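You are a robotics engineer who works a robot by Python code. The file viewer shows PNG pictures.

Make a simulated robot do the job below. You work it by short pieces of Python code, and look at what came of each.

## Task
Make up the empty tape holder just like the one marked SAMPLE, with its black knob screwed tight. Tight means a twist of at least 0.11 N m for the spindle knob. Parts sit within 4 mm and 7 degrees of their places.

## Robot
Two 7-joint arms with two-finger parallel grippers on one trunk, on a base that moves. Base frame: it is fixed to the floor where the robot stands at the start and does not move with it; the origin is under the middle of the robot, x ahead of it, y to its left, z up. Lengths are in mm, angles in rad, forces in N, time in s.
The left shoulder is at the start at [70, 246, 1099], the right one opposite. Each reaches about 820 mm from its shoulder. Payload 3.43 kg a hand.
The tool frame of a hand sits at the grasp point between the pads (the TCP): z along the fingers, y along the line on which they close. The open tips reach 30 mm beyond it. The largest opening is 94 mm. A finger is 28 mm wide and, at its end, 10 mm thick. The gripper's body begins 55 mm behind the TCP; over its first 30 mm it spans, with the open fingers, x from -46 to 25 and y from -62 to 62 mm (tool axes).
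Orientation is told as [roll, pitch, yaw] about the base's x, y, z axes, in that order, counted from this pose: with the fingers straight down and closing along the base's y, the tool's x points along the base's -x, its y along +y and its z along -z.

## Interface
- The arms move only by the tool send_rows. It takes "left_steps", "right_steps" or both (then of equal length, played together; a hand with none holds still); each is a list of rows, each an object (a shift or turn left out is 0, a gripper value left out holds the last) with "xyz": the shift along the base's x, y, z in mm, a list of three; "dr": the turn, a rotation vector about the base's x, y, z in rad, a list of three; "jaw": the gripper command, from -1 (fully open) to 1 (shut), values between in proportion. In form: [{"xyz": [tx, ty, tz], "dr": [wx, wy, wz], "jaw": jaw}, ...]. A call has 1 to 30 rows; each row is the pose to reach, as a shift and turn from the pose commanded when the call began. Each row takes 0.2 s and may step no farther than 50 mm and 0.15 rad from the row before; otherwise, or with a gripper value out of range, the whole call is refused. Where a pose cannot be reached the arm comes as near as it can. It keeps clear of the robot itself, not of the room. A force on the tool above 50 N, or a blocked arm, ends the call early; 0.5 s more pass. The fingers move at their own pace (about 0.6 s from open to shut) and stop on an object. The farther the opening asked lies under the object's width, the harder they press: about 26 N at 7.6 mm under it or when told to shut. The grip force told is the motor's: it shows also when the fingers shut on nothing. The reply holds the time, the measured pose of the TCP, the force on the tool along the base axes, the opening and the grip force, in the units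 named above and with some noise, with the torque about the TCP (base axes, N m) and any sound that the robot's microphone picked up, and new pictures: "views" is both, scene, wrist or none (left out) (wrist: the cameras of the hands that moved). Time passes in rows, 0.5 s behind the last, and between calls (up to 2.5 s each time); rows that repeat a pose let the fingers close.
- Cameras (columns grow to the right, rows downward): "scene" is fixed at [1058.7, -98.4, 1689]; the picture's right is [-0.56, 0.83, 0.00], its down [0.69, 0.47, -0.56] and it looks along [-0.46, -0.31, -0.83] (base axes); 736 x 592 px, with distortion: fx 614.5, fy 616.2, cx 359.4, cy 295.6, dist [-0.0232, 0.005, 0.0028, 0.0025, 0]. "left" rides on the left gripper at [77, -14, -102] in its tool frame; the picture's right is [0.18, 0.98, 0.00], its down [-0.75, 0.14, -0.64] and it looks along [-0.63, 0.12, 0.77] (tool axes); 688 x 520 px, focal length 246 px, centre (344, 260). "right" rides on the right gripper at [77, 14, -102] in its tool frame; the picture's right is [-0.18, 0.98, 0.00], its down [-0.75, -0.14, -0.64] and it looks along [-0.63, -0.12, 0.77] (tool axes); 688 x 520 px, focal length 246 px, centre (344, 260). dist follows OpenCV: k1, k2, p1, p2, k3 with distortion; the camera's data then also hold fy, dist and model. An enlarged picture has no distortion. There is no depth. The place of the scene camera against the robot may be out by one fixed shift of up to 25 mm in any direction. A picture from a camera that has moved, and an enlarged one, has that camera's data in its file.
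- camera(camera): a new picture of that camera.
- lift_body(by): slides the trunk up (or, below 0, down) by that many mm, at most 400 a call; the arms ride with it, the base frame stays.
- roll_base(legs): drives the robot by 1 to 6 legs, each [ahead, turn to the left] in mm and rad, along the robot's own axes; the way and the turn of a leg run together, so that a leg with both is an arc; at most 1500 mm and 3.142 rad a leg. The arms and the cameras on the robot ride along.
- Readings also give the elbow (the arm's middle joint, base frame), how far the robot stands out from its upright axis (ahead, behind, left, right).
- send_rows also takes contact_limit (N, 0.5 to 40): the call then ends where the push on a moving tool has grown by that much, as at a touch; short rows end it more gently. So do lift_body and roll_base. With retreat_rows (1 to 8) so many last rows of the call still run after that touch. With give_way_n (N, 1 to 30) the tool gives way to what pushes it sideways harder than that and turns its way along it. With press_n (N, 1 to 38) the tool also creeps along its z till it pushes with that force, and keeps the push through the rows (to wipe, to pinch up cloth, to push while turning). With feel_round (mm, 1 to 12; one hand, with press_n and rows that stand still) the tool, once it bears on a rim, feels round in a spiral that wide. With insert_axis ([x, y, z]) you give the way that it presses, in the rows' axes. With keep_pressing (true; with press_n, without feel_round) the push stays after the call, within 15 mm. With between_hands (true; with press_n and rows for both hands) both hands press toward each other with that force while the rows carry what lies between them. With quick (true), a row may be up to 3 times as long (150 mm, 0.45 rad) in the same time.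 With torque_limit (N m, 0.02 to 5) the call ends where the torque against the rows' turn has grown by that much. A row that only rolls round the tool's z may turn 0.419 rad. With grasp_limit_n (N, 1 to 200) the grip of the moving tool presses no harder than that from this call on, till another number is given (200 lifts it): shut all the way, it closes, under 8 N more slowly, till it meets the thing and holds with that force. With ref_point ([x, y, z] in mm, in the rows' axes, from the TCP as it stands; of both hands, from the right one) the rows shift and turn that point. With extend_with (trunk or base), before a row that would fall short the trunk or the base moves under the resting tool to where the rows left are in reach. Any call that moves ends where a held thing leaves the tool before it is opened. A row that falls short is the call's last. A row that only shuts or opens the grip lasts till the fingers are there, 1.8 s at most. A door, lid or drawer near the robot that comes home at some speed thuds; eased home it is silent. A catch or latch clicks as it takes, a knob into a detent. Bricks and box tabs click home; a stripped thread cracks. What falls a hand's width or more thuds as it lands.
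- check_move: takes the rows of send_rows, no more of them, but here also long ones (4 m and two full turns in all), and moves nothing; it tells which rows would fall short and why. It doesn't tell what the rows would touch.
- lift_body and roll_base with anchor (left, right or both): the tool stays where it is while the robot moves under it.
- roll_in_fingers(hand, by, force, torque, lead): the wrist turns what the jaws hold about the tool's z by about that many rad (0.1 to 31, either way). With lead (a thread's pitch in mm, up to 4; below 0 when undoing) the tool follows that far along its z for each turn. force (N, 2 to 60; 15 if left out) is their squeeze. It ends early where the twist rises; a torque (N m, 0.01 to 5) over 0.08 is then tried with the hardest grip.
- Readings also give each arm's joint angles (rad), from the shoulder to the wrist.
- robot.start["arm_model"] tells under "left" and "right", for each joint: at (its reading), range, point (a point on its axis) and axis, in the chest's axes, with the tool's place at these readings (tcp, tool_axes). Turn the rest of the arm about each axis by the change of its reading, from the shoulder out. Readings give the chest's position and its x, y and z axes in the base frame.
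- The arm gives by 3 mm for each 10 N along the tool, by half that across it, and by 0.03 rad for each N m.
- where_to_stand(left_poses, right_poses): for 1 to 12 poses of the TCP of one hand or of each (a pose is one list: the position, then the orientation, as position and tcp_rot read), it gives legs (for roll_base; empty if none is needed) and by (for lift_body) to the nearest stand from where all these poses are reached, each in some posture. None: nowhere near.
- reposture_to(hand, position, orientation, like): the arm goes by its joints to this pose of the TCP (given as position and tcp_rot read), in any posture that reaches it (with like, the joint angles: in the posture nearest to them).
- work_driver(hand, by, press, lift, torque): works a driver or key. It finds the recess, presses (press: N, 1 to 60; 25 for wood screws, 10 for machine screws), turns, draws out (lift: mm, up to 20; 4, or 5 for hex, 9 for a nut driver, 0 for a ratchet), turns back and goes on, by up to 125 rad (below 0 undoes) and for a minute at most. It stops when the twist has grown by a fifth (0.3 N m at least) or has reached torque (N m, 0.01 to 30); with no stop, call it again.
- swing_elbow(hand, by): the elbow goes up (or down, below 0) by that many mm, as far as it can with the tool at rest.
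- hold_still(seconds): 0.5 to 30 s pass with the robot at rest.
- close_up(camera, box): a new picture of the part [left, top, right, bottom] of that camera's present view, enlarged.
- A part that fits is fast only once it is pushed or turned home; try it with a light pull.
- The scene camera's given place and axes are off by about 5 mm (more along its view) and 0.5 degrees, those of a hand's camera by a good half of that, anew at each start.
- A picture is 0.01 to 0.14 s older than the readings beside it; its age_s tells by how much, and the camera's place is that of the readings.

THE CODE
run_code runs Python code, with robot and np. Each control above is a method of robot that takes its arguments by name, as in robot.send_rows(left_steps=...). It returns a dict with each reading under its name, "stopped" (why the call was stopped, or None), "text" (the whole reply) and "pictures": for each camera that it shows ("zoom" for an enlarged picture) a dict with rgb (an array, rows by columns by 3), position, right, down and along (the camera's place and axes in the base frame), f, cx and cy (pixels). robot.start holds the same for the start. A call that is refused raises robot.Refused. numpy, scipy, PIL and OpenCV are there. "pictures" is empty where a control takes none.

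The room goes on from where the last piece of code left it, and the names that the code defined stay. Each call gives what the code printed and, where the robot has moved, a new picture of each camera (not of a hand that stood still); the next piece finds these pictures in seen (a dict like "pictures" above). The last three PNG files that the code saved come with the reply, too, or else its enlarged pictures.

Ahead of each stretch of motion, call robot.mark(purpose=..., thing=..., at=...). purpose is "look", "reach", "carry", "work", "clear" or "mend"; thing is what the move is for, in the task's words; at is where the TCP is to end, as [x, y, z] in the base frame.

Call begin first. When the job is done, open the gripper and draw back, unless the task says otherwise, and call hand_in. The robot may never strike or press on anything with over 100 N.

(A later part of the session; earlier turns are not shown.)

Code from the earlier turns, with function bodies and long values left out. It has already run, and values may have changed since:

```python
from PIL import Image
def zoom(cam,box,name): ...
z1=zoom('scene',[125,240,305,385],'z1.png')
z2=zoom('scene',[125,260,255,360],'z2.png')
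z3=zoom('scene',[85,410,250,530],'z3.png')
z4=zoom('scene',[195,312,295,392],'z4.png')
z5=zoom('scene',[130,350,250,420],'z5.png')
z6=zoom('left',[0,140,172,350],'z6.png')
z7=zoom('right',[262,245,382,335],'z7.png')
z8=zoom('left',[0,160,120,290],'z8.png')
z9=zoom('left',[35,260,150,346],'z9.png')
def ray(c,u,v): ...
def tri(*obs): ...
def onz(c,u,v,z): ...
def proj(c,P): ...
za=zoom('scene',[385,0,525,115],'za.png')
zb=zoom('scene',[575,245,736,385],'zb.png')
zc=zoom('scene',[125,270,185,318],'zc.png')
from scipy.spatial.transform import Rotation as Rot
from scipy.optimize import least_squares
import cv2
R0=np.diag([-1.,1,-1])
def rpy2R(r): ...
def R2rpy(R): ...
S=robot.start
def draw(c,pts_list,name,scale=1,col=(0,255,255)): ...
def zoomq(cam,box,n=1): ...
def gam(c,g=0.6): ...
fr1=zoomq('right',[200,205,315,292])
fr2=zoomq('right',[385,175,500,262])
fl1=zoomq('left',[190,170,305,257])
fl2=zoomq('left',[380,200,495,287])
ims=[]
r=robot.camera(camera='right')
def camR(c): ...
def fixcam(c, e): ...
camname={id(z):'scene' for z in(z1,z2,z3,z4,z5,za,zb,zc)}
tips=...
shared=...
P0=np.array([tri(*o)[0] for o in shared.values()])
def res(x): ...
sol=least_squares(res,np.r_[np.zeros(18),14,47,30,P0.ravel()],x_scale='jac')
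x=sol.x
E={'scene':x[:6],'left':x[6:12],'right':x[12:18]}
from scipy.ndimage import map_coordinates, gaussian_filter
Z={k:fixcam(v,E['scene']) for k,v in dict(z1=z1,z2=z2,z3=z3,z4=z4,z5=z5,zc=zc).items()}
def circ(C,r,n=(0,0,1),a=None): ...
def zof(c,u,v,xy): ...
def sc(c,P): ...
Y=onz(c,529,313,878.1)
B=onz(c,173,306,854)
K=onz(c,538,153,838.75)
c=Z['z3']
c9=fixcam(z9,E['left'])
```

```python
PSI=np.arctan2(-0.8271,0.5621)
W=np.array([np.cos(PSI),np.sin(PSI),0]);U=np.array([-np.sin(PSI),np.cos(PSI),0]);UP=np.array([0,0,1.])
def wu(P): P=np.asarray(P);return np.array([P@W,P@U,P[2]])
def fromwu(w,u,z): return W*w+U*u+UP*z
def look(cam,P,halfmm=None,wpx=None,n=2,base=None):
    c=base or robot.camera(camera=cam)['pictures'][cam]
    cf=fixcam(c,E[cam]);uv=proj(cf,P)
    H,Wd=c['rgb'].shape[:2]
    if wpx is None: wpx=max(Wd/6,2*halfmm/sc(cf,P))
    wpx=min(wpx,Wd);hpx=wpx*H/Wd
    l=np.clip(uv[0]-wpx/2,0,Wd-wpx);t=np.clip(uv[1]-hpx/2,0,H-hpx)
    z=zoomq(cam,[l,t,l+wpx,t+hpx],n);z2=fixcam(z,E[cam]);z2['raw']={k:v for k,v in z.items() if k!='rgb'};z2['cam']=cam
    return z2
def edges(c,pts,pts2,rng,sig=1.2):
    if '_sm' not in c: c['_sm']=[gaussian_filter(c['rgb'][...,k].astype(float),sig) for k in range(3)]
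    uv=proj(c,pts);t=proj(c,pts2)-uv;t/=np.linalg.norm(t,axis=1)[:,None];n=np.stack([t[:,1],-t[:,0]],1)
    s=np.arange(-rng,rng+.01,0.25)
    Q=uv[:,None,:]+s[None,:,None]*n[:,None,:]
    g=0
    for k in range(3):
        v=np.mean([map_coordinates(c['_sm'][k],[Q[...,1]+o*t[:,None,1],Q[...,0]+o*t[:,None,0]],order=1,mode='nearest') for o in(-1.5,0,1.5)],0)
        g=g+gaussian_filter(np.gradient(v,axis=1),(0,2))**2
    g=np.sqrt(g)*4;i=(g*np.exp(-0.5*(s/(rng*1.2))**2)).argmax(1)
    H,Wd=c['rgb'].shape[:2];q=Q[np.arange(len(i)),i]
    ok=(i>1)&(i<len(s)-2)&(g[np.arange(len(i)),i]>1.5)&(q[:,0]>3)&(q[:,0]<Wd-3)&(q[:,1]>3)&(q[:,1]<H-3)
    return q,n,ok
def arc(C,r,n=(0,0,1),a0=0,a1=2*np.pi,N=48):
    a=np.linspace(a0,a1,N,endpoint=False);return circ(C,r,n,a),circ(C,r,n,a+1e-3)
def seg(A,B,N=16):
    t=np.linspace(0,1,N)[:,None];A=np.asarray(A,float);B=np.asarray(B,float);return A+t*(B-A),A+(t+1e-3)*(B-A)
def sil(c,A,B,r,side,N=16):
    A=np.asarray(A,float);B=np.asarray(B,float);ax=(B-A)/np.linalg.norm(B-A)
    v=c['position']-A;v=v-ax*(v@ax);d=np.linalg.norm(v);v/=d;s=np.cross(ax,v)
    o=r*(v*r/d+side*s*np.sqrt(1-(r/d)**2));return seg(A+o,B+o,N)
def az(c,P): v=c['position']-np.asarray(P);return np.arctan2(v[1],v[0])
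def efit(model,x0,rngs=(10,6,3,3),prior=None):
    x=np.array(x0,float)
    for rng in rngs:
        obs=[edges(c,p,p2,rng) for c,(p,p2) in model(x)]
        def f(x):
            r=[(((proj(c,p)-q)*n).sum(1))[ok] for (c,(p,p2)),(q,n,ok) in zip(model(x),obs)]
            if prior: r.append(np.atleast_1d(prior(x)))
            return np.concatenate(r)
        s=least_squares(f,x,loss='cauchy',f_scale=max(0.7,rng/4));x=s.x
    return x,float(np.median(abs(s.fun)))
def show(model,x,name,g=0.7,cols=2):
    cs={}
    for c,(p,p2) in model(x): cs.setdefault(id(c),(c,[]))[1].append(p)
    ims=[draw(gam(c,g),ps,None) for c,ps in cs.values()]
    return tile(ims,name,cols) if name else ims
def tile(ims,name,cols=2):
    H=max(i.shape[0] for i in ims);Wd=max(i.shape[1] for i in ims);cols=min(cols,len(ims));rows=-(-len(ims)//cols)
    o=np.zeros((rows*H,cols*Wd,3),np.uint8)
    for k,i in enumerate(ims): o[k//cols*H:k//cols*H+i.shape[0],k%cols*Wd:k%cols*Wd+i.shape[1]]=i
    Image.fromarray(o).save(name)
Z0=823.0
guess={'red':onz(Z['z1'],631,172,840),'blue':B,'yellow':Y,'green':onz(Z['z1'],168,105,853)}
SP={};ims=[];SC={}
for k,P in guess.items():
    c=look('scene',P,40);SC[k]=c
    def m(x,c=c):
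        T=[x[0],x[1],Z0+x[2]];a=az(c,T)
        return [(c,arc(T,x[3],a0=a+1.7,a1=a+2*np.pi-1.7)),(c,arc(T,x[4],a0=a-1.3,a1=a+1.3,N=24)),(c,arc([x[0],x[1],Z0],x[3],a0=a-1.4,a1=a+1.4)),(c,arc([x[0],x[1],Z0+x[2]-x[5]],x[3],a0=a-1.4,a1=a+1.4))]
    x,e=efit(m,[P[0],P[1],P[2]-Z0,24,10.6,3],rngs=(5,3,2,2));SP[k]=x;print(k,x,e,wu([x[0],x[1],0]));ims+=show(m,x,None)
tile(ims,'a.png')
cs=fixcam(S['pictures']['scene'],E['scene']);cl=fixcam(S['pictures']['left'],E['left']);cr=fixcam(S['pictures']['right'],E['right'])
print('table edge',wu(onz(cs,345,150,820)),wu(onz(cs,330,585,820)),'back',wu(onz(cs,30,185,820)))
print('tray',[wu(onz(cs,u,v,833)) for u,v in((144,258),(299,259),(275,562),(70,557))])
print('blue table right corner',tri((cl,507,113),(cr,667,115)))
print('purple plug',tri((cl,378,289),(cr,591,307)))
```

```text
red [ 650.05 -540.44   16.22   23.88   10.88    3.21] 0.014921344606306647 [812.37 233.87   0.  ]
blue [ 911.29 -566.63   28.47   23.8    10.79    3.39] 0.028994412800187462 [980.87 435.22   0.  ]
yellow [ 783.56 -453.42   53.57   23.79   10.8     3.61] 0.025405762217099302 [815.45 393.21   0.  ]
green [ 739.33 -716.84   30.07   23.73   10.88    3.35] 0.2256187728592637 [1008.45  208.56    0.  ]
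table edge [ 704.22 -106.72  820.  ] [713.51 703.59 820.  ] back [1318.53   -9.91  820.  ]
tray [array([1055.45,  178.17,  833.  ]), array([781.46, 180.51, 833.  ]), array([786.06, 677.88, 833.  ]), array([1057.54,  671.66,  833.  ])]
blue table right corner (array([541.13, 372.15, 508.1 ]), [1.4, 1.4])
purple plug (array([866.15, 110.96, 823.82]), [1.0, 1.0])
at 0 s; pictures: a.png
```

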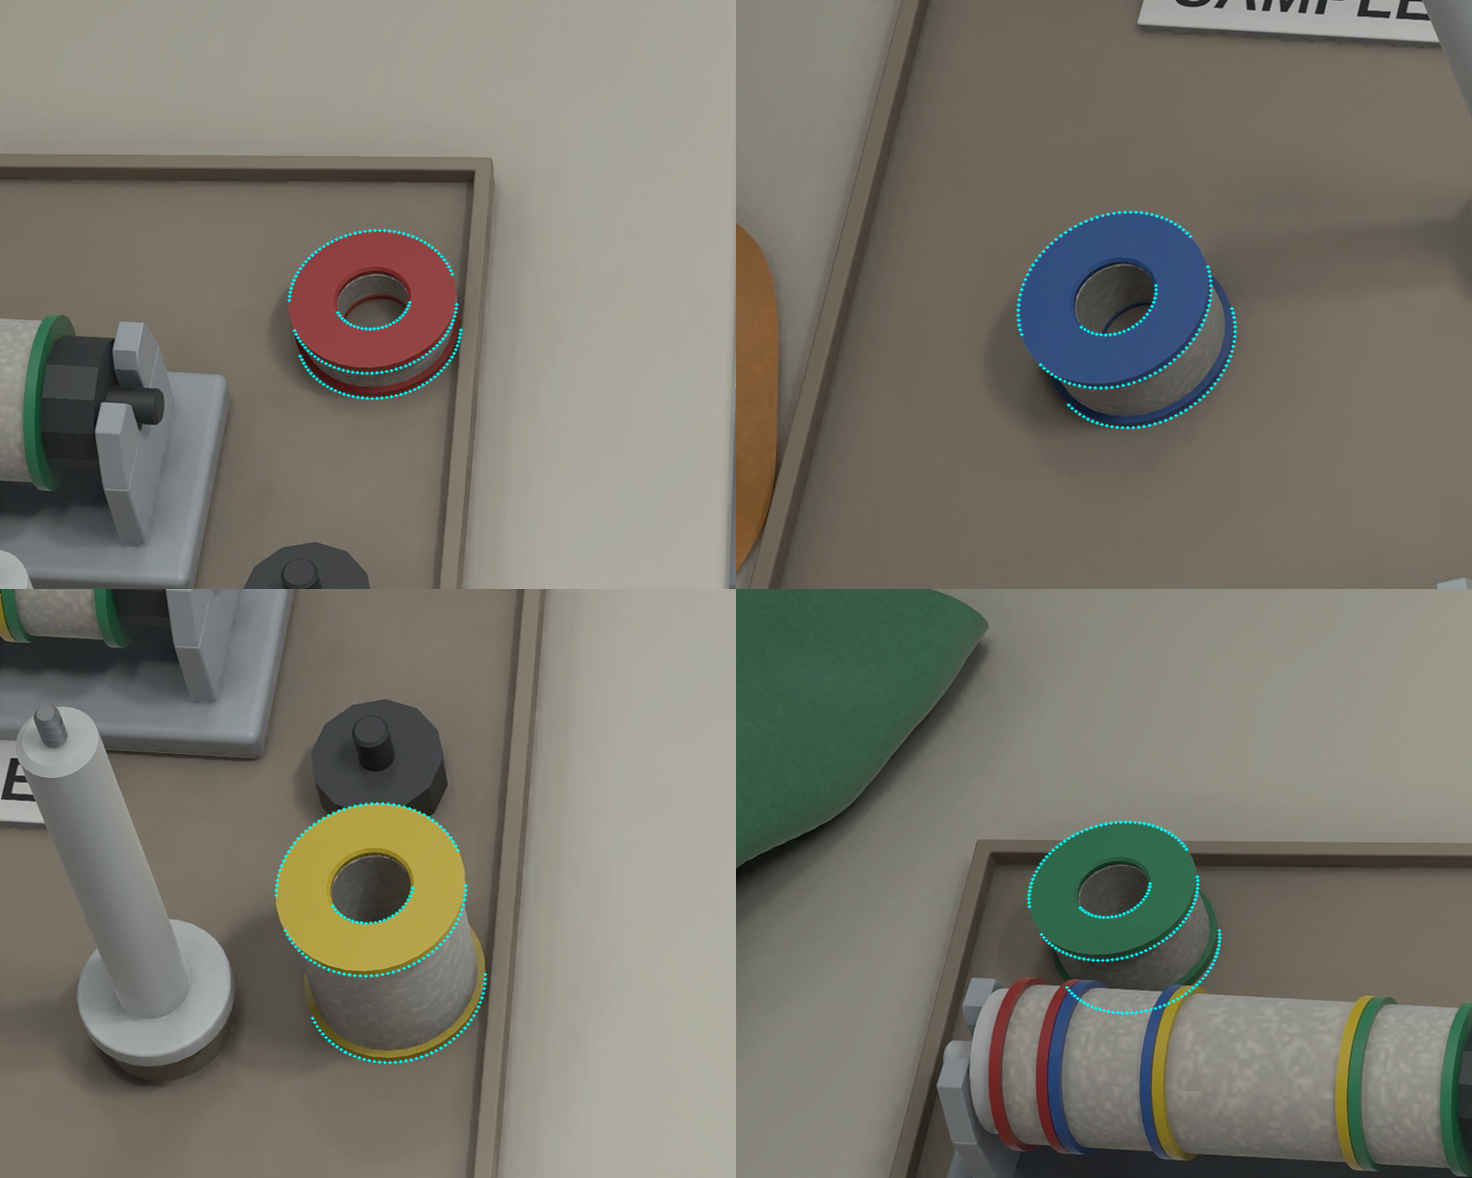

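```python
print('blue table edge',wu(onz(cs,340,520,820)),wu(onz(cs,730,522,820)),wu(onz(cl,688,102,820)),'panel',wu([541,372,508]))
print('foot',wu(tri((cl,297,162),(cr,410,201))[0]))
print('crate',[wu(onz(cs,u,v,820)) for u,v in((345,146),(150,146))],zof(cs,345,120,onz(cs,345,146,820)[:2]))
AM=S['arm_model']
def fk(h,q):
    m=AM[h];R=np.eye(3);t=np.zeros(3);pts=[];axs=[]
    for i in range(7):
        p=R@m['point'][i]+t;a=R@m['axis'][i];a=a/np.linalg.norm(a);pts.append(p);axs.append(a)
        Ri=Rot.from_rotvec(a*(q[i]-m['at'][i])).as_matrix();R=Ri@R;t=Ri@(t-p)+p
    return R@m['tcp']+t,R@np.array(m['tool_axes']).T,np.array(pts),np.array(axs)
def ikstep(h,q,p,R,it=30,k0=0.0):
    rg=np.array(AM[h]['range']);q=np.array(q,float)
    for _ in range(it):
        pp,RR,pts,axs=fk(h,q)
        e=np.r_[(p-pp)/300,Rot.from_matrix(R@RR.T).as_rotvec()]
        if np.linalg.norm(e)<1e-4: break
        J=np.vstack([np.cross(axs,pp-pts).T/300,axs.T])
        for _2 in range(3):
            dq=J.T@np.linalg.solve(J@J.T+1e-4*np.eye(6),e)
            bad=((q+dq<rg[:,0])|(q+dq>rg[:,1]))
            if not bad.any(): break
            J[:,bad]=0
        q=np.clip(q+dq*min(1,0.3/abs(dq).max()),rg[:,0],rg[:,1])
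    return q,np.linalg.norm(e)
def ori(yaw,tilt,psi=None):
    # yaw from the table's "ahead" (deg), tilt>0: fingers point away from the camera side (camera beneath)
    return Rot.from_euler('z',(PSI if psi is None else psi)+np.radians(yaw)).as_matrix()@Rot.from_euler('y',-np.radians(tilt)).as_matrix()@R0
def sim(h,stand,poses,q=None,verbose=True):
    w,u,zc,dpsi=stand;C=fromwu(w,u,zc);Rc=Rot.from_euler('z',PSI+dpsi).as_matrix()
    q=np.array(S[h+'_joint angles'] if q is None else q)
    out=[]
    for nm,P,R in poses:
        p0,Ra,_,_=fk(h,q);p1=Rc.T@(P-C);Rb=Rc.T@R;rv=Rot.from_matrix(Rb@Ra.T).as_rotvec();worst=0;m6=9
        for s in np.linspace(0,1,21)[1:]:
            q,e=ikstep(h,q,p0+s*(p1-p0),Rot.from_rotvec(rv*s).as_matrix()@Ra);worst=max(worst,e);m6=min(m6,abs(q[5]))
        pts=fk(h,q)[2]
        if verbose: print(h,nm.ljust(8),q,'err %.3f min|q6| %.2f'%(worst,m6),'elbow',wu(C+Rc@pts[3]).round(0),'d',np.linalg.norm(pts[5]-pts[1]).round(0))
        out.append(q)
    return out
def G(w,u,z,yaw,tilt,zg=16): R=ori(yaw,tilt);return fromwu(w,u,z)-R[:,2]*zg,R
pr=[('over',*G(812,234,950,0,45)),('red',*G(812,234,846,0,45)),('top',*G(874,404,1010,0,45)),('bot',*G(874,404,864,0,45)),('up',*G(820,404,950,0,45)),('yel',*G(815,393,875,0,30)),('top',*G(874,404,1040,0,30)),
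('green',*G(1009,209,900,80,10)),('green',*G(1009,209,850,80,10)),('top',*G(874,404,1020,80,10)),('knob',*G(823,333,842,20,0)),('top',*G(874,404,1000,20,0))]
pl=[('wait',*G(850,600,1050,60,-10)),('blue',*G(981,435,848,90,-30)),('top',*G(874,404,1020,90,-30)),('bot',*G(874,404,880,90,-30)),('wait',*G(800,560,950,60,-60)),('hold',*G(874,404,913,60,-75)),('lift',*G(880,450,980,60,-75)),('place',*G(946,560,875,14.5,15))]
for st in [(300,300,1099,0),(380,320,1099,0)]:
    print(st);sim('right',st,pr);sim('left',st,pl)
print(robot.where_to_stand(left_poses=[list(P)+list(R2rpy(R)) for n,P,R in pl],right_poses=[list(P)+list(R2rpy(R)) for n,P,R in pr])['text'])
```

```text
blue table edge [701.82 621.45 820.  ] [162.82 624.27 820.  ] [-64.26 617.43 820.  ] panel [ -3.59 656.55 508.  ]
foot [663.46 669.4   14.06]
crate [array([ 704.37, -118.38,  820.  ]), array([1104.52, -118.64,  820.  ])] (np.float64(887.1979283606518), np.float64(1.340547767110677))
(300, 300, 1099, 0)
right over     [ 2.88 -0.32  0.47  2.17 -1.8  -0.31  2.47] err 0.207 min|q6| 0.05 elbow [ 465.  159. 1354.] d 347.0
right red      [ 2.47 -0.28  0.45  2.1  -2.13 -0.67  2.89] err 0.000 min|q6| 0.34 elbow [ 562.  145. 1298.] d 363.0
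right top      [ 2.53 -0.33  0.76  1.47 -0.98 -0.87  1.8 ] err 0.000 min|q6| 0.48 elbow [ 541.  168. 1305.] d 504.0
right bot      [ 2.16 -0.39  0.7   1.44 -1.46 -0.89  2.2 ] err 0.000 min|q6| 0.80 elbow [ 598.  182. 1226.] d 509.0
right up       [ 2.43 -0.28  0.88  1.67 -1.29 -1.    2.19] err 0.000 min|q6| 0.89 elbow [ 561.  157. 1293.] d 464.0
right yel      [ 2.2  -0.23  0.85  1.57 -1.17 -0.97  1.96] err 0.000 min|q6| 0.97 elbow [ 605.  141. 1247.] d 484.0
right top      [ 2.27 -0.15  1.05  1.22 -0.82 -1.34  1.62] err 0.000 min|q6| 0.99 elbow [ 596.  122. 1269.] d 546.0
right green    [ 1.61  0.02  1.43  0.39 -0.75 -1.72 -0.52] err 0.057 min|q6| 1.27 elbow [ 660.   78. 1105.] d 624.0
right green    [ 1.51 -0.06  1.43  0.23 -0.8  -1.65 -0.63] err 0.054 min|q6| 1.65 elbow [ 656.  102. 1079.] d 627.0
right top      [ 1.87 -0.15  1.45  0.76 -0.59 -1.84  0.09] err 0.000 min|q6| 1.63 elbow [ 641.  125. 1179.] d 602.0
right knob     [ 1.85  0.04  1.05  1.29 -0.74 -1.4   1.14] err 0.000 min|q6| 1.40 elbow [ 653.   67. 1164.] d 535.0
right top      [ 1.88 -0.39  1.2   0.42 -0.34 -2.01  1.09] err 0.000 min|q6| 1.42 elbow [ 618.  190. 1166.] d 623.0
left wait     [ 2.59  0.35  0.15  1.33  0.27 -1.65  1.57] err 0.000 min|q6| 1.63 elbow [ 538.  640. 1317.] d 528.0
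left blue     [ 1.74  0.1   0.36  0.57  0.56 -1.42  1.89] err 0.000 min|q6| 1.39 elbow [ 660.  564. 1120.] d 616.0
left top      [ 2.48  0.2   0.33  1.41  0.53 -1.25  1.97] err 0.000 min|q6| 1.23 elbow [ 568.  595. 1306.] d 515.0
left bot      [ 2.23  0.2   0.32  1.45  0.46 -0.94  1.72] err 0.000 min|q6| 0.94 elbow [ 613.  595. 1251.] d 507.0
left wait     [ 2.09  0.69  0.45  1.21  0.74 -2.03  1.62] err 0.000 min|q6| 0.98 elbow [ 583.  722. 1191.] d 548.0
left hold     [ 1.55  0.25  0.79  0.51  1.15 -2.29  1.93] err 0.000 min|q6| 2.04 elbow [ 655.  596. 1071.] d 619.0
left lift     [ 1.65  0.34  0.85  0.53  1.23 -2.48  2.15] err 0.000 min|q6| 2.30 elbow [ 651.  622. 1102.] d 618.0
left place    [ 2.24  0.15  0.17  1.35 -0.24 -0.8   0.74] err 0.000 min|q6| 0.80 elbow [ 613.  584. 1254.] d 525.0
(380, 320, 1099, 0)
code11:24: RuntimeWarning: divide by zero encountered in scalar divide
  q=np.clip(q+dq*min(1,0.3/abs(dq).max()),rg[:,0],rg[:,1])
right over     [ 2.91 -0.02  0.65  2.46  1.03  0.67 -0.92] err 0.305 min|q6| 0.03 elbow [ 540.   97. 1375.] d 269.0
right red      [ 2.52 -0.19  0.56  2.38  0.54  0.92 -0.57] err 0.000 min|q6| 0.68 elbow [ 634.  144. 1313.] d 290.0
right top      [ 2.69 -0.23  0.9   1.8   1.56  0.92 -1.57] err 0.000 min|q6| 0.76 elbow [ 587.  162. 1340.] d 435.0
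right bot      [ 2.35 -0.39  0.78  1.78  1.11  0.93 -1.13] err 0.000 min|q6| 0.81 elbow [ 650.  203. 1267.] d 441.0
right up       [ 2.59 -0.24  0.99  1.96  1.28  1.05 -1.29] err 0.000 min|q6| 0.94 elbow [ 608.  168. 1325.] d 399.0
right yel      [ 2.36 -0.21  0.91  1.89  1.39  0.95 -1.42] err 0.000 min|q6| 0.95 elbow [ 658.  156. 1285.] d 415.0
right top      [ 2.5  -0.05  1.04  1.61  1.67  1.23 -2.05] err 0.000 min|q6| 0.96 elbow [ 635.  114. 1320.] d 476.0
right green    [ 2.13  0.41  0.94  1.84  1.41  0.94 -2.92] err 0.719 min|q6| 0.94 elbow [ 693.  -19. 1230.] d 426.0
right green    [ 2.2   0.42  0.71  1.89  1.44  0.67 -2.99] err 0.582 min|q6| 0.67 elbow [ 684.  -25. 1241.] d 415.0
right top      [ 2.31  0.44  0.96  2.09  1.46  0.85 -2.99] err 0.580 min|q6| 0.69 elbow [ 663.  -29. 1269.] d 366.0
right knob     [ 2.05  0.12  0.94  1.7   1.73  1.18 -2.53] err 0.000 min|q6| 0.87 elbow [ 716.   63. 1217.] d 457.0
right top      [ 2.19 -0.09  1.08  1.21  1.86  1.64 -2.93] err 0.000 min|q6| 1.20 elbow [ 692.  126. 1253.] d 548.0
left wait     [ 2.88  0.36  0.08  1.73  0.21 -1.49  1.56] err 0.000 min|q6| 1.49 elbow [ 550.  665. 1354.] d 450.0
left blue     [ 2.08  0.2   0.34  1.28  0.44 -0.99  1.71] err 0.000 min|q6| 0.99 elbow [ 713.  614. 1214.] d 537.0
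left top      [ 2.7   0.24  0.34  1.78  0.49 -1.05  1.94] err 0.000 min|q6| 0.96 elbow [ 596.  626. 1344.] d 440.0
left bot      [ 2.4   0.24  0.34  1.82  0.4  -0.7   1.66] err 0.000 min|q6| 0.70 elbow [ 662.  626. 1290.] d 430.0
left wait     [ 2.39  0.83  0.27  1.66  0.55 -1.75  1.49] err 0.000 min|q6| 0.73 elbow [ 608.  775. 1226.] d 466.0
left hold     [ 1.85  0.47  0.64  1.26  0.89 -1.76  1.49] err 0.000 min|q6| 1.72 elbow [ 712.  681. 1149.] d 540.0
left lift     [ 1.99  0.58  0.64  1.28  0.92 -1.91  1.67] err 0.000 min|q6| 1.76 elbow [ 690.  710. 1179.] d 537.0
left place    [ 2.44  0.2   0.2   1.75 -0.53 -0.64  0.98] err 0.000 min|q6| 0.64 elbow [ 655.  618. 1299.] d 446.0
legs: [[0.0, -0.278], [546.0, 0.0], [0.0, -0.77]]
by: 100.0
at 0 s; pictures: scene
```

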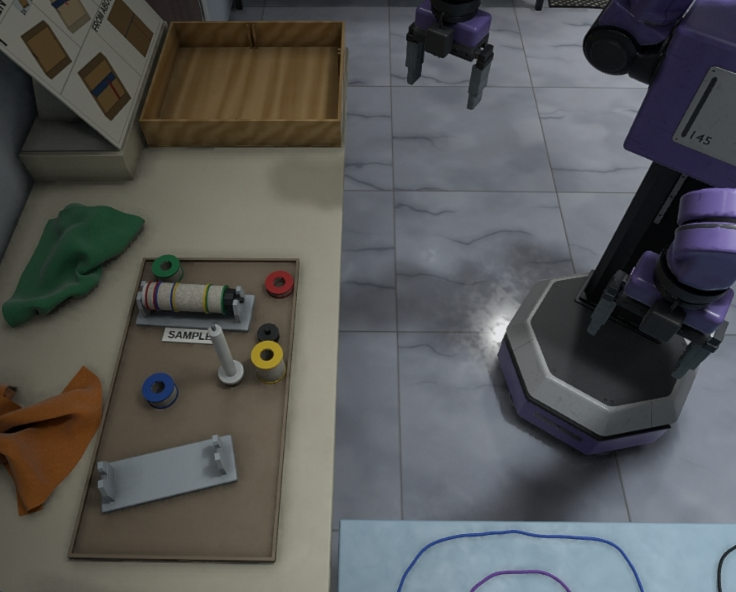

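```python
ST={}
def upd(r,pr=True):
    for k,v in r.items():
        if k not in('pictures',): ST[k]=v
    if pr:
        print('stopped:',r['stopped'],'| t',r.get('clock'))
        for h in('left','right'):
            if h+'_position' in r:
                print(' ',h,'wu',wu(r[h+'_position']),'rot',r[h+'_tcp_rot'],'F',wu(r[h+'_wrist_force']),'T',wu(r[h+'_ft_torque']),'gap',r[h+'_finger_gap'],'grip',r[h+'_grasp_force'],'q',r[h+'_joint angles'])
        known=('left_','right_','clock','trunk','robot x','stands','chest')
        for l in r['text'].split('\n'):
            if not l.startswith(known) or 'mean' in l: print('  >',l)
    return r
upd(S,False)
robot.mark(purpose='reach',thing='red tape roll',at=[float(v) for v in fromwu(375+355,280-420,1123)])
r=upd(robot.roll_base(legs=[[153,0],[340,-0.974]]))
print(r['text']);print(wu(r['chest position']))
```

```text
stopped: None | t 4.5
  left wu [ 961.51  266.42 1082.  ] rot [0.0, 0.0, -0.972] F [-0.3   0.09  0.5 ] T [-0.01 -0.02 -0.01] gap 94.1 grip 0.1 q [2.244, -0.234, 0.621, 0.731, 0.251, -1.869, 1.18]
  right wu [ 729.69 -138.74 1123.3 ] rot [-0.001, -0.001, -0.972] F [-0.86  0.34 -1.2 ] T [-0.01 -0.   -0.02] gap 93.9 grip 0.0 q [2.96, -0.347, -0.808, 1.969, 0.846, -1.571, -0.436]
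clock: 4.5
left_position: [760.8, -645.5, 1082.0]
left_tcp_rot: [0.0, 0.0, -0.972]
left_wrist_force: [-0.1, 0.3, 0.5]
left_ft_torque: [-0.02, 0.0, -0.01]
left_finger_gap: 94.1
left_grasp_force: 0.1
left_joint angles: [2.244, -0.234, 0.621, 0.731, 0.251, -1.869, 1.18]
left_elbow: [745.3, -310.6, 1255.2]
right_position: [295.4, -681.5, 1123.3]
right_tcp_rot: [-0.001, -0.001, -0.972]
right_wrist_force: [-0.2, 0.9, -1.2]
right_ft_torque: [-0.01, 0.01, -0.02]
right_finger_gap: 93.9
right_grasp_force: 0.0
right_joint angles: [2.96, -0.347, -0.808, 1.969, 0.846, -1.571, -0.436]
right_elbow: [383.6, -361.7, 1367.7]
trunk travel left (down, up): [-679.0, 161.0]
robot x, y, heading: [441.2, -154.7, -0.974]
stands out: [644.0, 272.0, 312.0, 482.0]
chest position: [443.2, -154.0, 1100.0]
chest axes: [[0.5633, -0.8262, 0.0003], [0.8262, 0.5633, -0.0002], [0.0, 0.0003, 1.0]]
[ 376.49  280.   1100.  ]
at 5 s; pictures: scene, right, left
```

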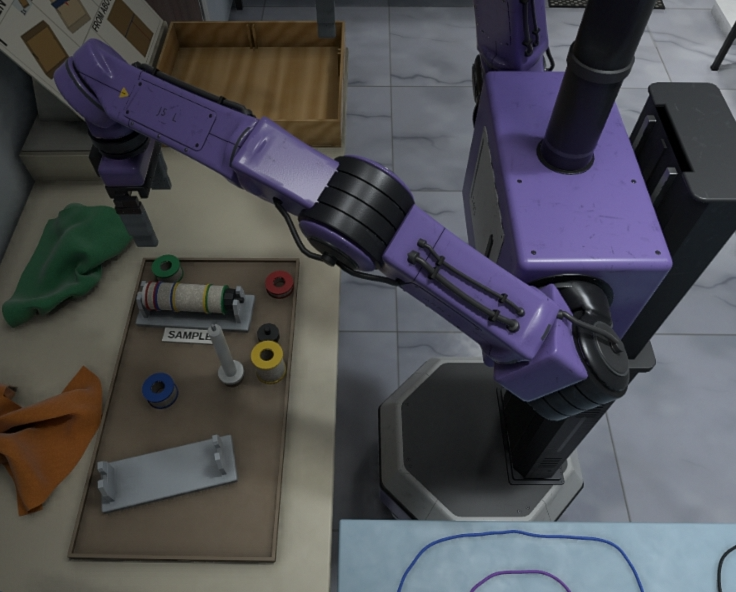

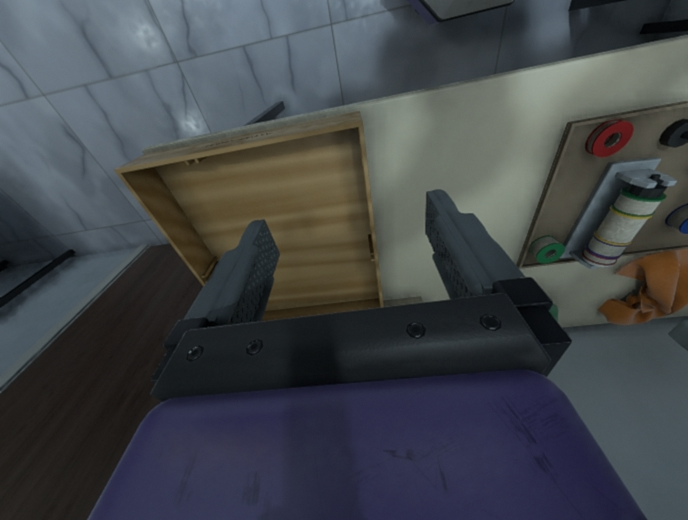

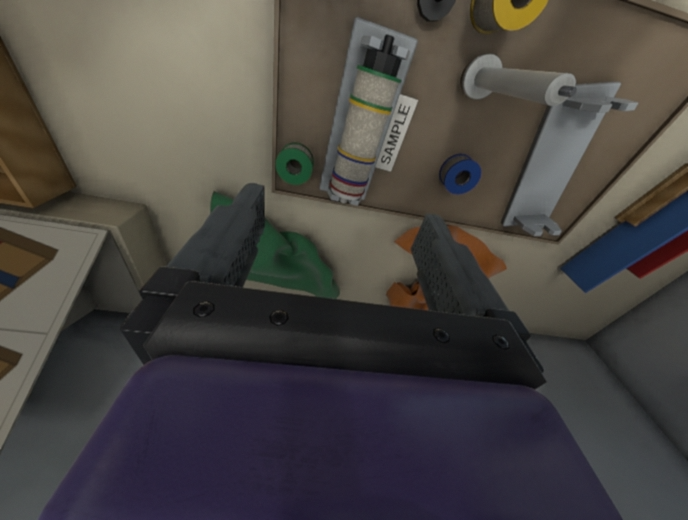

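```python
L1={'spin':look('left',fromwu(874,404,925),wpx=150),'blue':look('left',fromwu(981,435,845),30),'green':look('left',fromwu(1009,209,845),30),'samp':look('left',fromwu(890,292,875),30)}
R1={'red':look('right',fromwu(812,234,835),30),'green':look('right',fromwu(1009,209,845),30)}
SC['spin']=look('scene',fromwu(874,404,900),40);SC['knob']=look('scene',fromwu(823,333,840),40)
SC['holdN']=look('scene',fromwu(871,541,865),40);SC['holdF']=look('scene',fromwu(1022,580,865),40)
SC['samp']=look('scene',fromwu(948,287,875),90)
tile([gam(L1['spin'],.8)['rgb'],gam(L1['samp'],.8)['rgb'],gam(R1['red'],.8)['rgb'],gam(L1['green'],.8)['rgb']],'a.png')
```

```text
at 5 s; pictures: a.png
```

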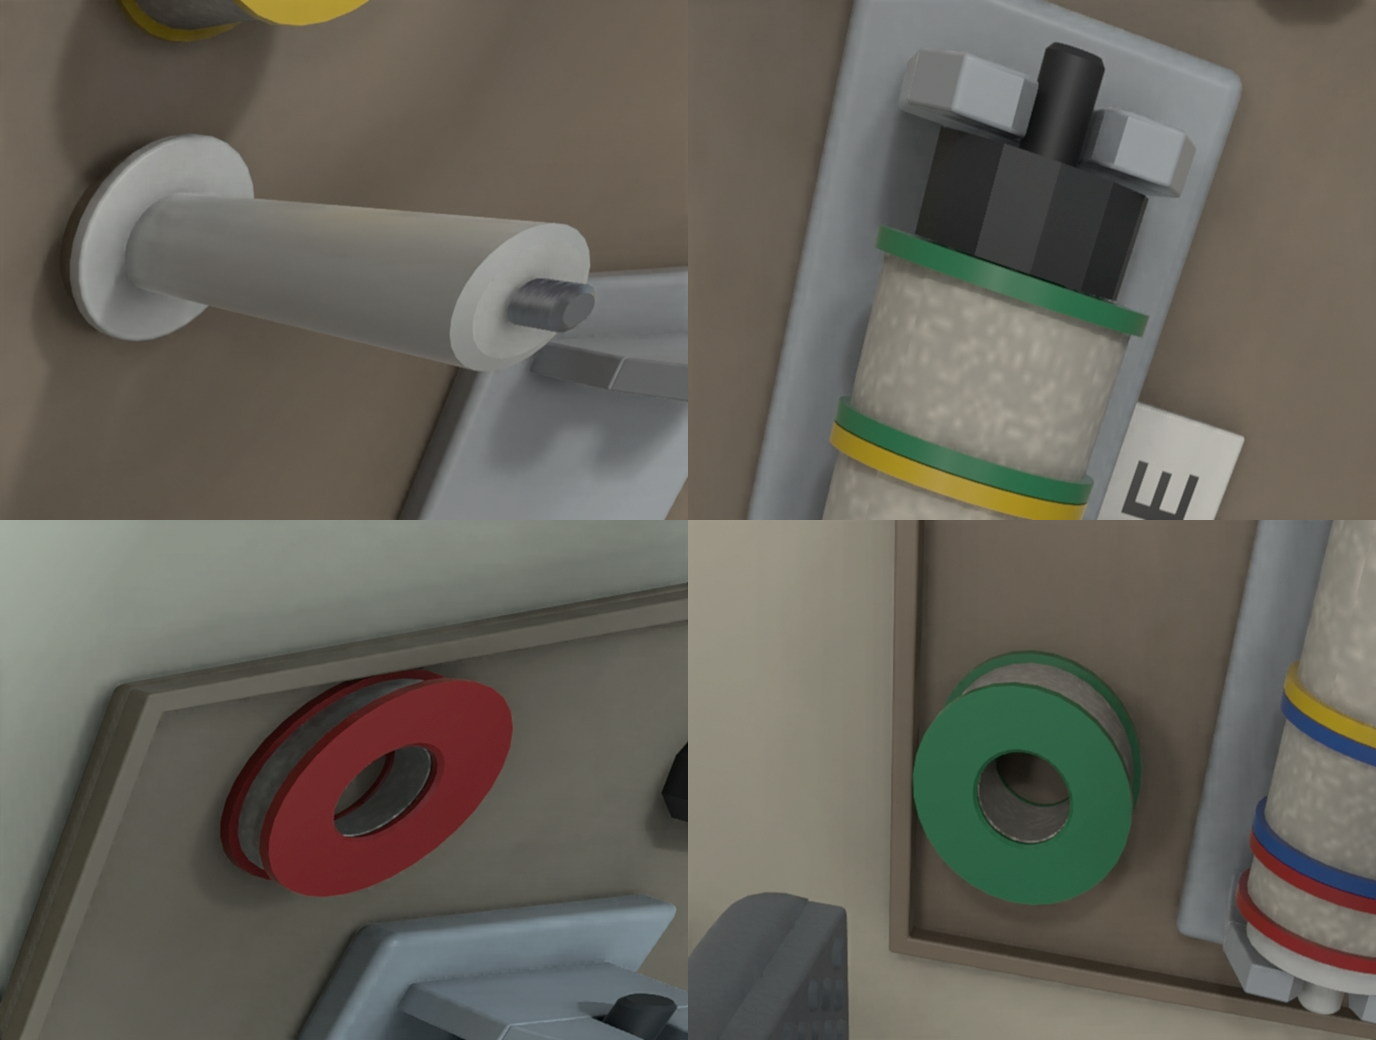

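```python
PAR=dict(z0=824.,R=23.8,Ri=10.8,t=3.3,h_red=16.1,h_blue=28.5,h_yellow=53.5,h_green=28.5,
 sx=826.1,sy=-496.3,zf=841.,Rf=20.3,Rs=9.8,zs=966.5,Rst=3.,zst=980.,pa=13.64,pb=47.4,pc=30.)
for k in SP: PAR[k+'x'],PAR[k+'y']=SP[k][:2]
def m_spool(k,parts='abcd'):
    def m(c,p,d=(0,0)):
        x,y=p[k+'x']+d[0],p[k+'y']+d[1];zt=p['z0']+p['h_'+k];a=az(c,[x,y,0]);o=[]
        if 'a' in parts:o.append(arc([x,y,zt],p['R'],a0=a+1.7,a1=a+2*np.pi-1.7,N=20))
        if 'b' in parts:o.append(arc([x,y,zt],p['Ri'],a0=a-1.3,a1=a+1.3,N=12))
        if 'c' in parts:o.append(arc([x,y,p['z0']],p['R'],a0=a-1.3,a1=a+1.3,N=16))
        if 'd' in parts:o.append(arc([x,y,zt-p['t']],p['R'],a0=a-1.3,a1=a+1.3,N=20))
        return o
    return m
def m_spin(parts='abcd',zlo=None):
    def m(c,p,d=(0,0)):
        x,y=p['sx']+d[0],p['sy']+d[1];a=az(c,[x,y,0]);o=[]
        if 'a' in parts:
            for s in(-1,1): o.append(sil(c,[x,y,zlo or p['zf']+30],[x,y,p['zs']-3],p['Rs'],s,14))
        if 'b' in parts:
            for s in(-1,1): o.append(arc([x,y,p['zf']],p['Rf'],a0=a+s*1.6,a1=a+s*2.5,N=8))
        if 'c' in parts: o.append(arc([x,y,p['zs']],p['Rs'],a0=a-1.4,a1=a+1.4,N=14))
        if 'd' in parts:
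            for s in(-1,1): o.append(sil(c,[x,y,p['zs']+3],[x,y,p['zs']+8],p['Rst'],s,4))
        return o
    return m
OBS=[]
def addobs(c,m,shot,rngs=(14,8,4,2.5)):
    mm=lambda x:[(c,s) for s in m(c,PAR,x)]
    x,e=efit(mm,[0,0],rngs)
    ed=[edges(c,p,p2,3.5) for _,(p,p2) in mm(x)]
    OBS.append(dict(raw=c['raw'],cam=c['cam'],m=m,ed=ed,shot=shot,c=c));print(c['cam'],shot,'offset wu',wu([x[0],x[1],0])[:2],round(e,2))
def wrap(z,cam): c=fixcam(z,E[cam]);c['raw']={k:v for k,v in z.items() if k!='rgb'};c['cam']=cam;return c
for k in SP: addobs(SC[k],m_spool(k,'abd' if k=='green' else 'abcd'),None)
addobs(SC['spin'],m_spin(),None)
addobs(wrap(z7,'right'),m_spool('red','abd'),'R0');c8=wrap(z8,'left');addobs(c8,m_spool('yellow','abd'),'L0');addobs(c8,m_spool('blue'),'L0')
addobs(L1['spin'],m_spin(),'L1');addobs(L1['blue'],m_spool('blue'),'L1');addobs(L1['green'],m_spool('green'),'L1')
addobs(R1['red'],m_spool('red'),'R1');addobs(R1['green'],m_spool('green','abd'),'R1')
SH={}
def camof(o,E_,SH_):
    c=fixcam(o['raw'],E_[o['cam']])
    return fixcam(c,SH_[o['shot']]) if o['shot'] else c
def bundle(extra=None):
    global E,SH
    keys=list(PAR);shots=sorted({o['shot'] for o in OBS if o['shot']})
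    x0=np.r_[E['scene'],E['left'],E['right'],[PAR[k] for k in keys],np.concatenate([SH.get(s,np.zeros(6)) for s in shots])]
    def un(x):
        return {'scene':x[:6],'left':x[6:12],'right':x[12:18]},dict(zip(keys,x[18:18+len(keys)])),dict(zip(shots,x[18+len(keys):].reshape(-1,6)))
    def f(x,split=False):
        E_,p,SH_=un(x);abc=np.array([p['pa'],p['pb'],p['pc']])
        r=[x[:3]/15,x[3:6]/0.007,x[6:9]/3,x[9:12]/0.004,x[12:15]/3,x[15:18]/0.004,(abc-[14,47,30])/[0.5,0.3,0.3],(x[18:18+len(keys)]-x0[18:18+len(keys)])/20]
        r+=[SH_[s]/[.25,.25,.25,.001,.001,.001] for s in shots]
        if extra: r.append(extra(p))
        for h,c,sx,sy,u,v in tips:
            X=np.array(S[h+'_position'])+rpy2R(S[h+'_tcp_rot'])@(abc*[sx,sy,1])
            r.append((proj(fixcam(c,E_[camname[id(c)]]),X)-[u,v])/3)
        ro=[]
        for o in OBS:
            c=camof(o,E_,SH_)
            ro.append(np.concatenate([((proj(c,P)-q)*n).sum(1)[ok] for (P,_),(q,n,ok) in zip(o['m'](c,p),o['ed'])]))
        if split: return np.concatenate(r),ro
        e=np.concatenate(ro);e=np.sign(e)*np.sqrt(np.log1p(e**2))/1.5
        return np.r_[np.concatenate(r),e]
    s=least_squares(f,x0,x_scale='jac',max_nfev=25)
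    E,p,SH=un(s.x);PAR.update(p);sd=np.sqrt(np.diag(np.linalg.inv(s.jac.T@s.jac)))
    for k in E: print(k,E[k][:3],E[k][3:]*1000)
    print({k:(round(float(PAR[k]),2),round(float(e),2)) for k,e in zip(keys,sd[18:])})
    a,ro=f(s.x,True);print('prior max',abs(a).max().round(2),'edge med',[float(np.median(abs(r)).round(2)) for r in ro])
import time;t=time.time();bundle();print(time.time()-t)
def pos(k): return np.array([PAR[k+'x'],PAR[k+'y'],0])
print({k:wu(pos(k))[:2] for k in list(SP)+['s']})
```

```text
scene None offset wu [-0.12  0.64] 0.19
scene None offset wu [-0.37  0.46] 0.16
scene None offset wu [ 0.28 -0.76] 0.38
scene None offset wu [ 0.18 -0.41] 0.24
scene None offset wu [ 1.22 -0.63] 0.34
right R0 offset wu [1.76 3.34] 0.17
left L0 offset wu [3.61 1.89] 0.22
left L0 offset wu [5.73 2.09] 0.21
left L1 offset wu [0.17 2.99] 0.86
left L1 offset wu [0.77 0.35] 0.23
left L1 offset wu [ 2.04 -0.95] 0.49
right R1 offset wu [-2.7  -0.87] 0.52
right R1 offset wu [4.12 4.2 ] 0.46
scene [  5.17   5.19 -17.71] [-2.51 -4.13  2.73]
left [-1.93  0.32 -0.2 ] [ 2.93  1.19 -0.33]
right [-1.65 -2.89 -0.85] [ 6.42 -5.35  1.12]
{'z0': (825.81, 0.83), 'R': (23.79, 0.06), 'Ri': (10.77, 0.07), 't': (3.17, 0.16), 'h_red': (13.97, 0.43), 'h_blue': (28.09, 0.21), 'h_yellow': (52.6, 0.28), 'h_green': (28.57, 0.37), 'sx': (827.73, 0.43), 'sy': (-495.33, 0.47), 'zf': (846.59, 1.0), 'Rf': (19.79, 0.16), 'Rs': (9.53, 0.04), 'zs': (971.82, 0.78), 'Rst': (2.95, 0.06), 'zst': (980.0, 20.0), 'pa': (13.66, 0.12), 'pb': (47.51, 0.17), 'pc': (30.0, 0.3), 'redx': (650.31, 0.37), 'redy': (-541.15, 0.37), 'bluex': (911.8, 0.52), 'bluey': (-566.74, 0.52), 'yellowx': (783.7, 0.39), 'yellowy': (-454.22, 0.42), 'greenx': (739.59, 0.45), 'greeny': (-717.71, 0.53)}
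prior max 1.7 edge med [0.46, 0.27, 0.7, 0.21, 0.14, 0.2, 0.84, 0.31, 0.13, 0.16, 0.27, 7.76, 0.24]
8.55204725265503
{'red': array([813.1 , 233.68]), 'blue': array([981.25, 435.58]), 'yellow': array([816.19, 392.87]), 'green': array([1009.31,  208.28]), 's': array([874.93, 406.18])}
at 5 s; pictures: none, as the robot has not moved
```

```python
def showobs(idx,name,cols=2):
    ims=[]
    for i in idx:
        o=OBS[i];c=camof(o,E,{**{o['shot']:np.zeros(6)},**SH});c['rgb']=o['c']['rgb']
        im=draw(gam(c,.7),[p for p,_ in o['m'](c,PAR)],None)
        for q,n,ok in o['ed']:
            for a in q[ok]: cv2.circle(im,(int(a[0]*16),int(a[1]*16)),40,(255,0,255),1,cv2.LINE_AA,4)
        ims.append(im)
    tile(ims,name,cols)
showobs([4,8,11,6],'a.png')
```

```text
at 5 s; pictures: a.png
```

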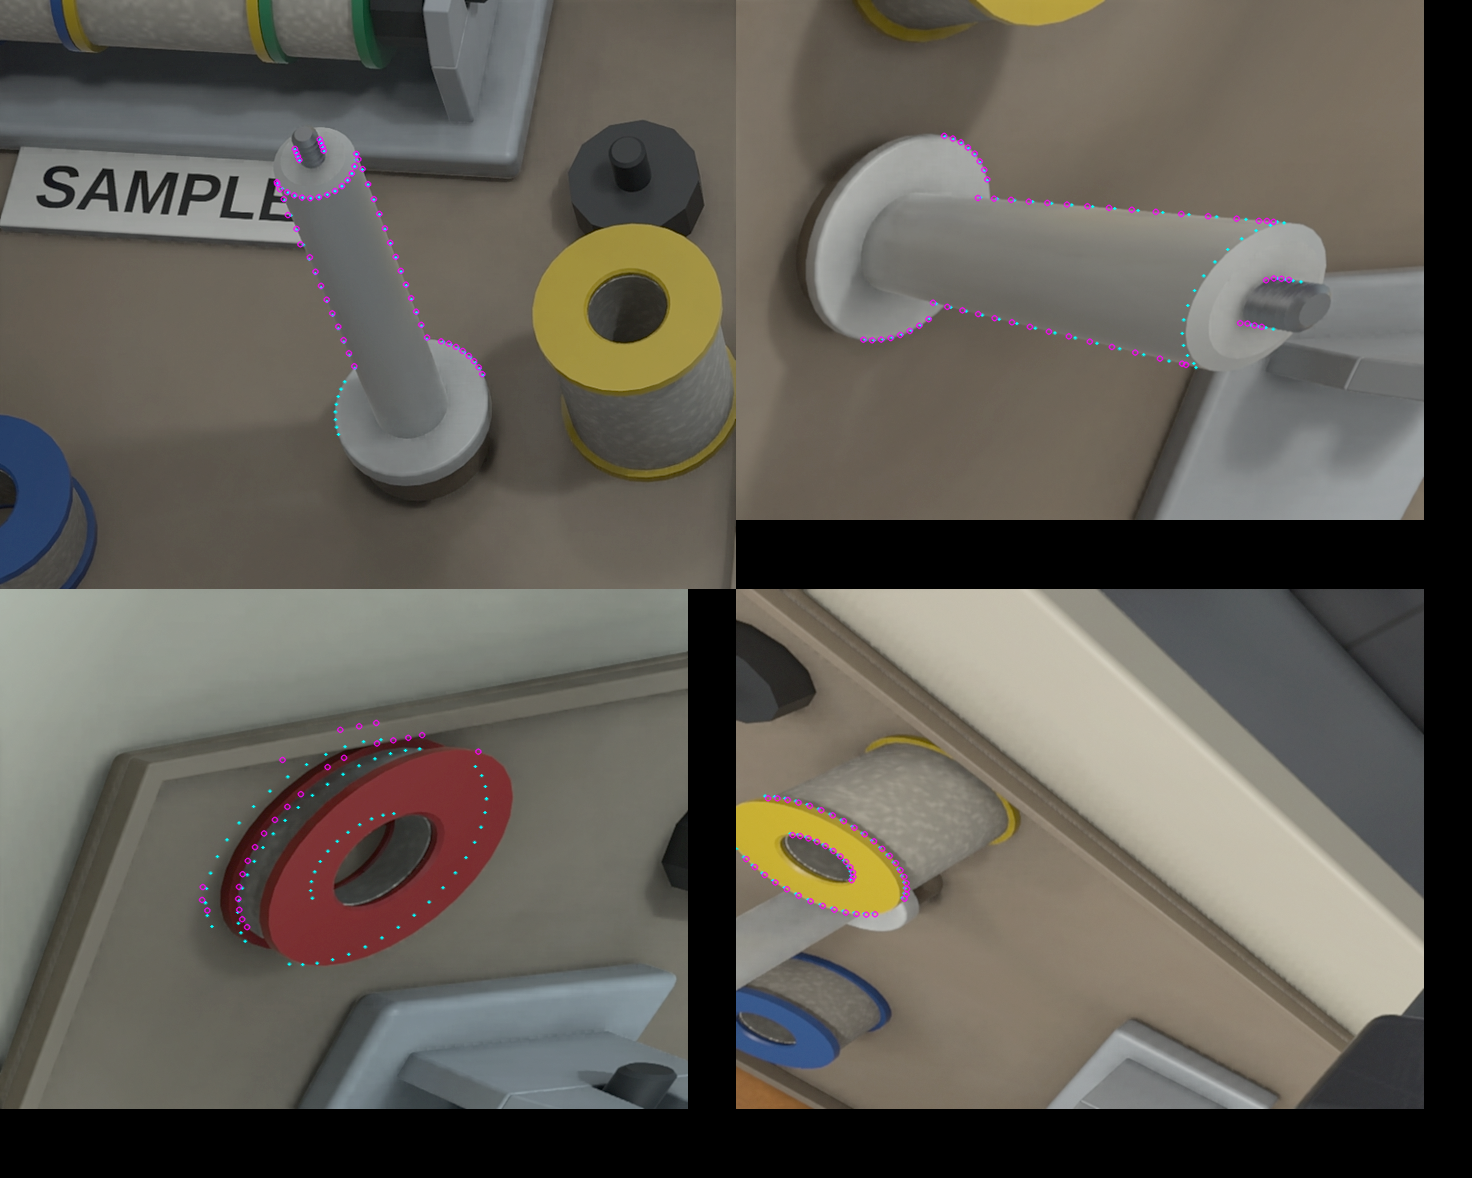

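```python
def grads(c):
    if '_g' not in c:
        f=c['rgb'].astype(float);c['_g']=(np.stack([gaussian_filter(f[...,k],1.8,order=(0,1)) for k in range(3)],-1),np.stack([gaussian_filter(f[...,k],1.8,order=(1,0)) for k in range(3)],-1))
    return c['_g']
def score(c,segs):
    gx,gy=grads(c);P=np.vstack([s[0] for s in segs]);P2=np.vstack([s[1] for s in segs])
    uv=proj(c,P);t=proj(c,P2)-uv;t/=np.linalg.norm(t,axis=1)[:,None]
    H,Wd=gx.shape[:2];i=np.round(uv).astype(int);ok=(i[:,0]>=0)&(i[:,0]<Wd)&(i[:,1]>=0)&(i[:,1]<H);i=i[ok];t=t[ok]
    g=np.linalg.norm(gx[i[:,1],i[:,0]]*t[:,1:2]-gy[i[:,1],i[:,0]]*t[:,0:1],axis=1)
    return np.minimum(g,8).sum()
def coarse(c,m,span=10,step=0.5):
    g=np.arange(-span,span+.01,step);best=max(((score(c,m(c,PAR,(a,b))),a,b) for a in g for b in g));return best[1:]
def lock(o,span=8):
    c=camof(o,E,{**{o['shot']:np.zeros(6)},**SH})
    grads(o['c']);edges(o['c'],*seg([0,0,0],[1,1,1]),1)
    for k in('rgb','_g','_sm'): c[k]=o['c'][k]
    m=o['m'];mm=lambda x:[(c,s) for s in m(c,PAR,x)]
    x,e=efit(mm,coarse(c,m,span,max(0.25,span/16)),(5,3,2.5))
    o['ed']=[edges(c,p,p2,4.5) for _,(p,p2) in mm(x)]
    print(o['cam'],o['shot'],'offset wu',wu([x[0],x[1],0])[:2],round(e,2),'n',sum(k[2].sum() for k in o['ed']))
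def addobs(c,m,shot,span=6):
    o=dict(raw=c['raw'],cam=c['cam'],m=m,shot=shot,c=c);lock(o,span);OBS.append(o)
PAR['h_red']=15.8;PAR['zs']=972.5
for o in OBS: lock(o,12 if o['shot']=='R1' else 4)
bundle()
for o in OBS: lock(o,2)
bundle()
print({k:wu(pos(k))[:2] for k in list(SP)+['s']})
showobs([4,8,11,10],'a.png')
```

```text
scene None offset wu [-0.23  1.31] 0.27 n 64
scene None offset wu [0.01 0.08] 0.24 n 65
scene None offset wu [ 0.06 -0.19] 0.55 n 68
scene None offset wu [-0.02  0.01] 0.23 n 46
scene None offset wu [-0.12  0.29] 0.26 n 66
right R0 offset wu [-1.5  -1.08] 0.29 n 49
left L0 offset wu [-0.1   0.71] 0.22 n 44
left L0 offset wu [-0.02 -0.39] 0.24 n 47
left L1 offset wu [-0.03  0.1 ] 0.22 n 66
left L1 offset wu [-0.03  0.  ] 0.23 n 68
left L1 offset wu [-0.   -0.01] 0.25 n 68
right R1 offset wu [0.23 3.79] 0.46 n 68
right R1 offset wu [0.03 0.04] 0.24 n 51
scene [  3.73   3.6  -18.18] [-4.22 -2.73  2.81]
left [-1.94  0.24  0.12] [2.58 1.06 0.32]
right [-1.75 -3.69 -0.3 ] [ 1.54 -4.05 -2.56]
{'z0': (825.88, 0.72), 'R': (23.79, 0.05), 'Ri': (10.77, 0.06), 't': (3.14, 0.15), 'h_red': (16.08, 0.19), 'h_blue': (27.98, 0.2), 'h_yellow': (52.41, 0.28), 'h_green': (28.31, 0.3), 'sx': (827.95, 0.37), 'sy': (-495.42, 0.43), 'zf': (846.53, 0.88), 'Rf': (19.8, 0.14), 'Rs': (9.5, 0.04), 'zs': (972.39, 0.63), 'Rst': (2.96, 0.06), 'zst': (980.0, 20.0), 'pa': (13.62, 0.12), 'pb': (47.38, 0.16), 'pc': (29.98, 0.3), 'redx': (651.54, 0.32), 'redy': (-539.88, 0.34), 'bluex': (911.91, 0.48), 'bluey': (-566.89, 0.49), 'yellowx': (784.2, 0.36), 'yellowy': (-453.84, 0.43), 'greenx': (739.64, 0.43), 'greeny': (-717.64, 0.46)}
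prior max 1.27 edge med [0.26, 0.28, 0.91, 0.19, 0.15, 0.2, 0.45, 0.28, 0.15, 0.24, 0.3, 0.17, 0.22]
scene None offset wu [0.05 0.01] 0.21 n 62
scene None offset wu [0.04 0.09] 0.26 n 66
scene None offset wu [ 0.2  -0.57] 1.03 n 68
scene None offset wu [-0.05  0.02] 0.25 n 46
scene None offset wu [-0.01  0.01] 0.22 n 66
right R0 offset wu [ 0.04 -0.06] 0.21 n 47
left L0 offset wu [0.03 0.24] 0.2 n 44
left L0 offset wu [-0.11 -0.28] 0.02 n 46
left L1 offset wu [-0.  0.] 0.01 n 66
left L1 offset wu [-0.03  0.  ] 0.23 n 68
left L1 offset wu [-0.   -0.01] 0.23 n 68
right R1 offset wu [-0.03  0.  ] 0.24 n 67
right R1 offset wu [ 0.05 -0.01] 0.23 n 51
scene [  3.79   3.6  -18.24] [-4.24 -2.8   2.75]
left [-1.94  0.23  0.16] [2.52 1.07 0.31]
right [-1.73 -3.69 -0.25] [ 1.54 -4.16 -2.54]
{'z0': (825.81, 0.73), 'R': (23.8, 0.05), 'Ri': (10.76, 0.07), 't': (3.1, 0.15), 'h_red': (16.08, 0.2), 'h_blue': (27.95, 0.2), 'h_yellow': (52.42, 0.28), 'h_green': (28.28, 0.3), 'sx': (827.96, 0.37), 'sy': (-495.45, 0.43), 'zf': (846.45, 0.88), 'Rf': (19.8, 0.14), 'Rs': (9.5, 0.04), 'zs': (972.32, 0.64), 'Rst': (2.96, 0.06), 'zst': (980.0, 20.0), 'pa': (13.62, 0.12), 'pb': (47.37, 0.16), 'pc': (29.98, 0.3), 'redx': (651.54, 0.32), 'redy': (-539.93, 0.34), 'bluex': (911.95, 0.48), 'bluey': (-566.93, 0.49), 'yellowx': (784.23, 0.36), 'yellowy': (-453.82, 0.44), 'greenx': (739.66, 0.43), 'greeny': (-717.71, 0.46)}
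prior max 1.23 edge med [0.25, 0.32, 0.82, 0.16, 0.21, 0.23, 0.41, 0.29, 0.21, 0.24, 0.26, 0.19, 0.23]
{'red': array([812.79, 235.39]), 'blue': array([981.49, 435.59]), 'yellow': array([816.15, 393.54]), 'green': array([1009.35,  208.34]), 's': array([875.16, 406.31])}
at 5 s; pictures: a.png
```

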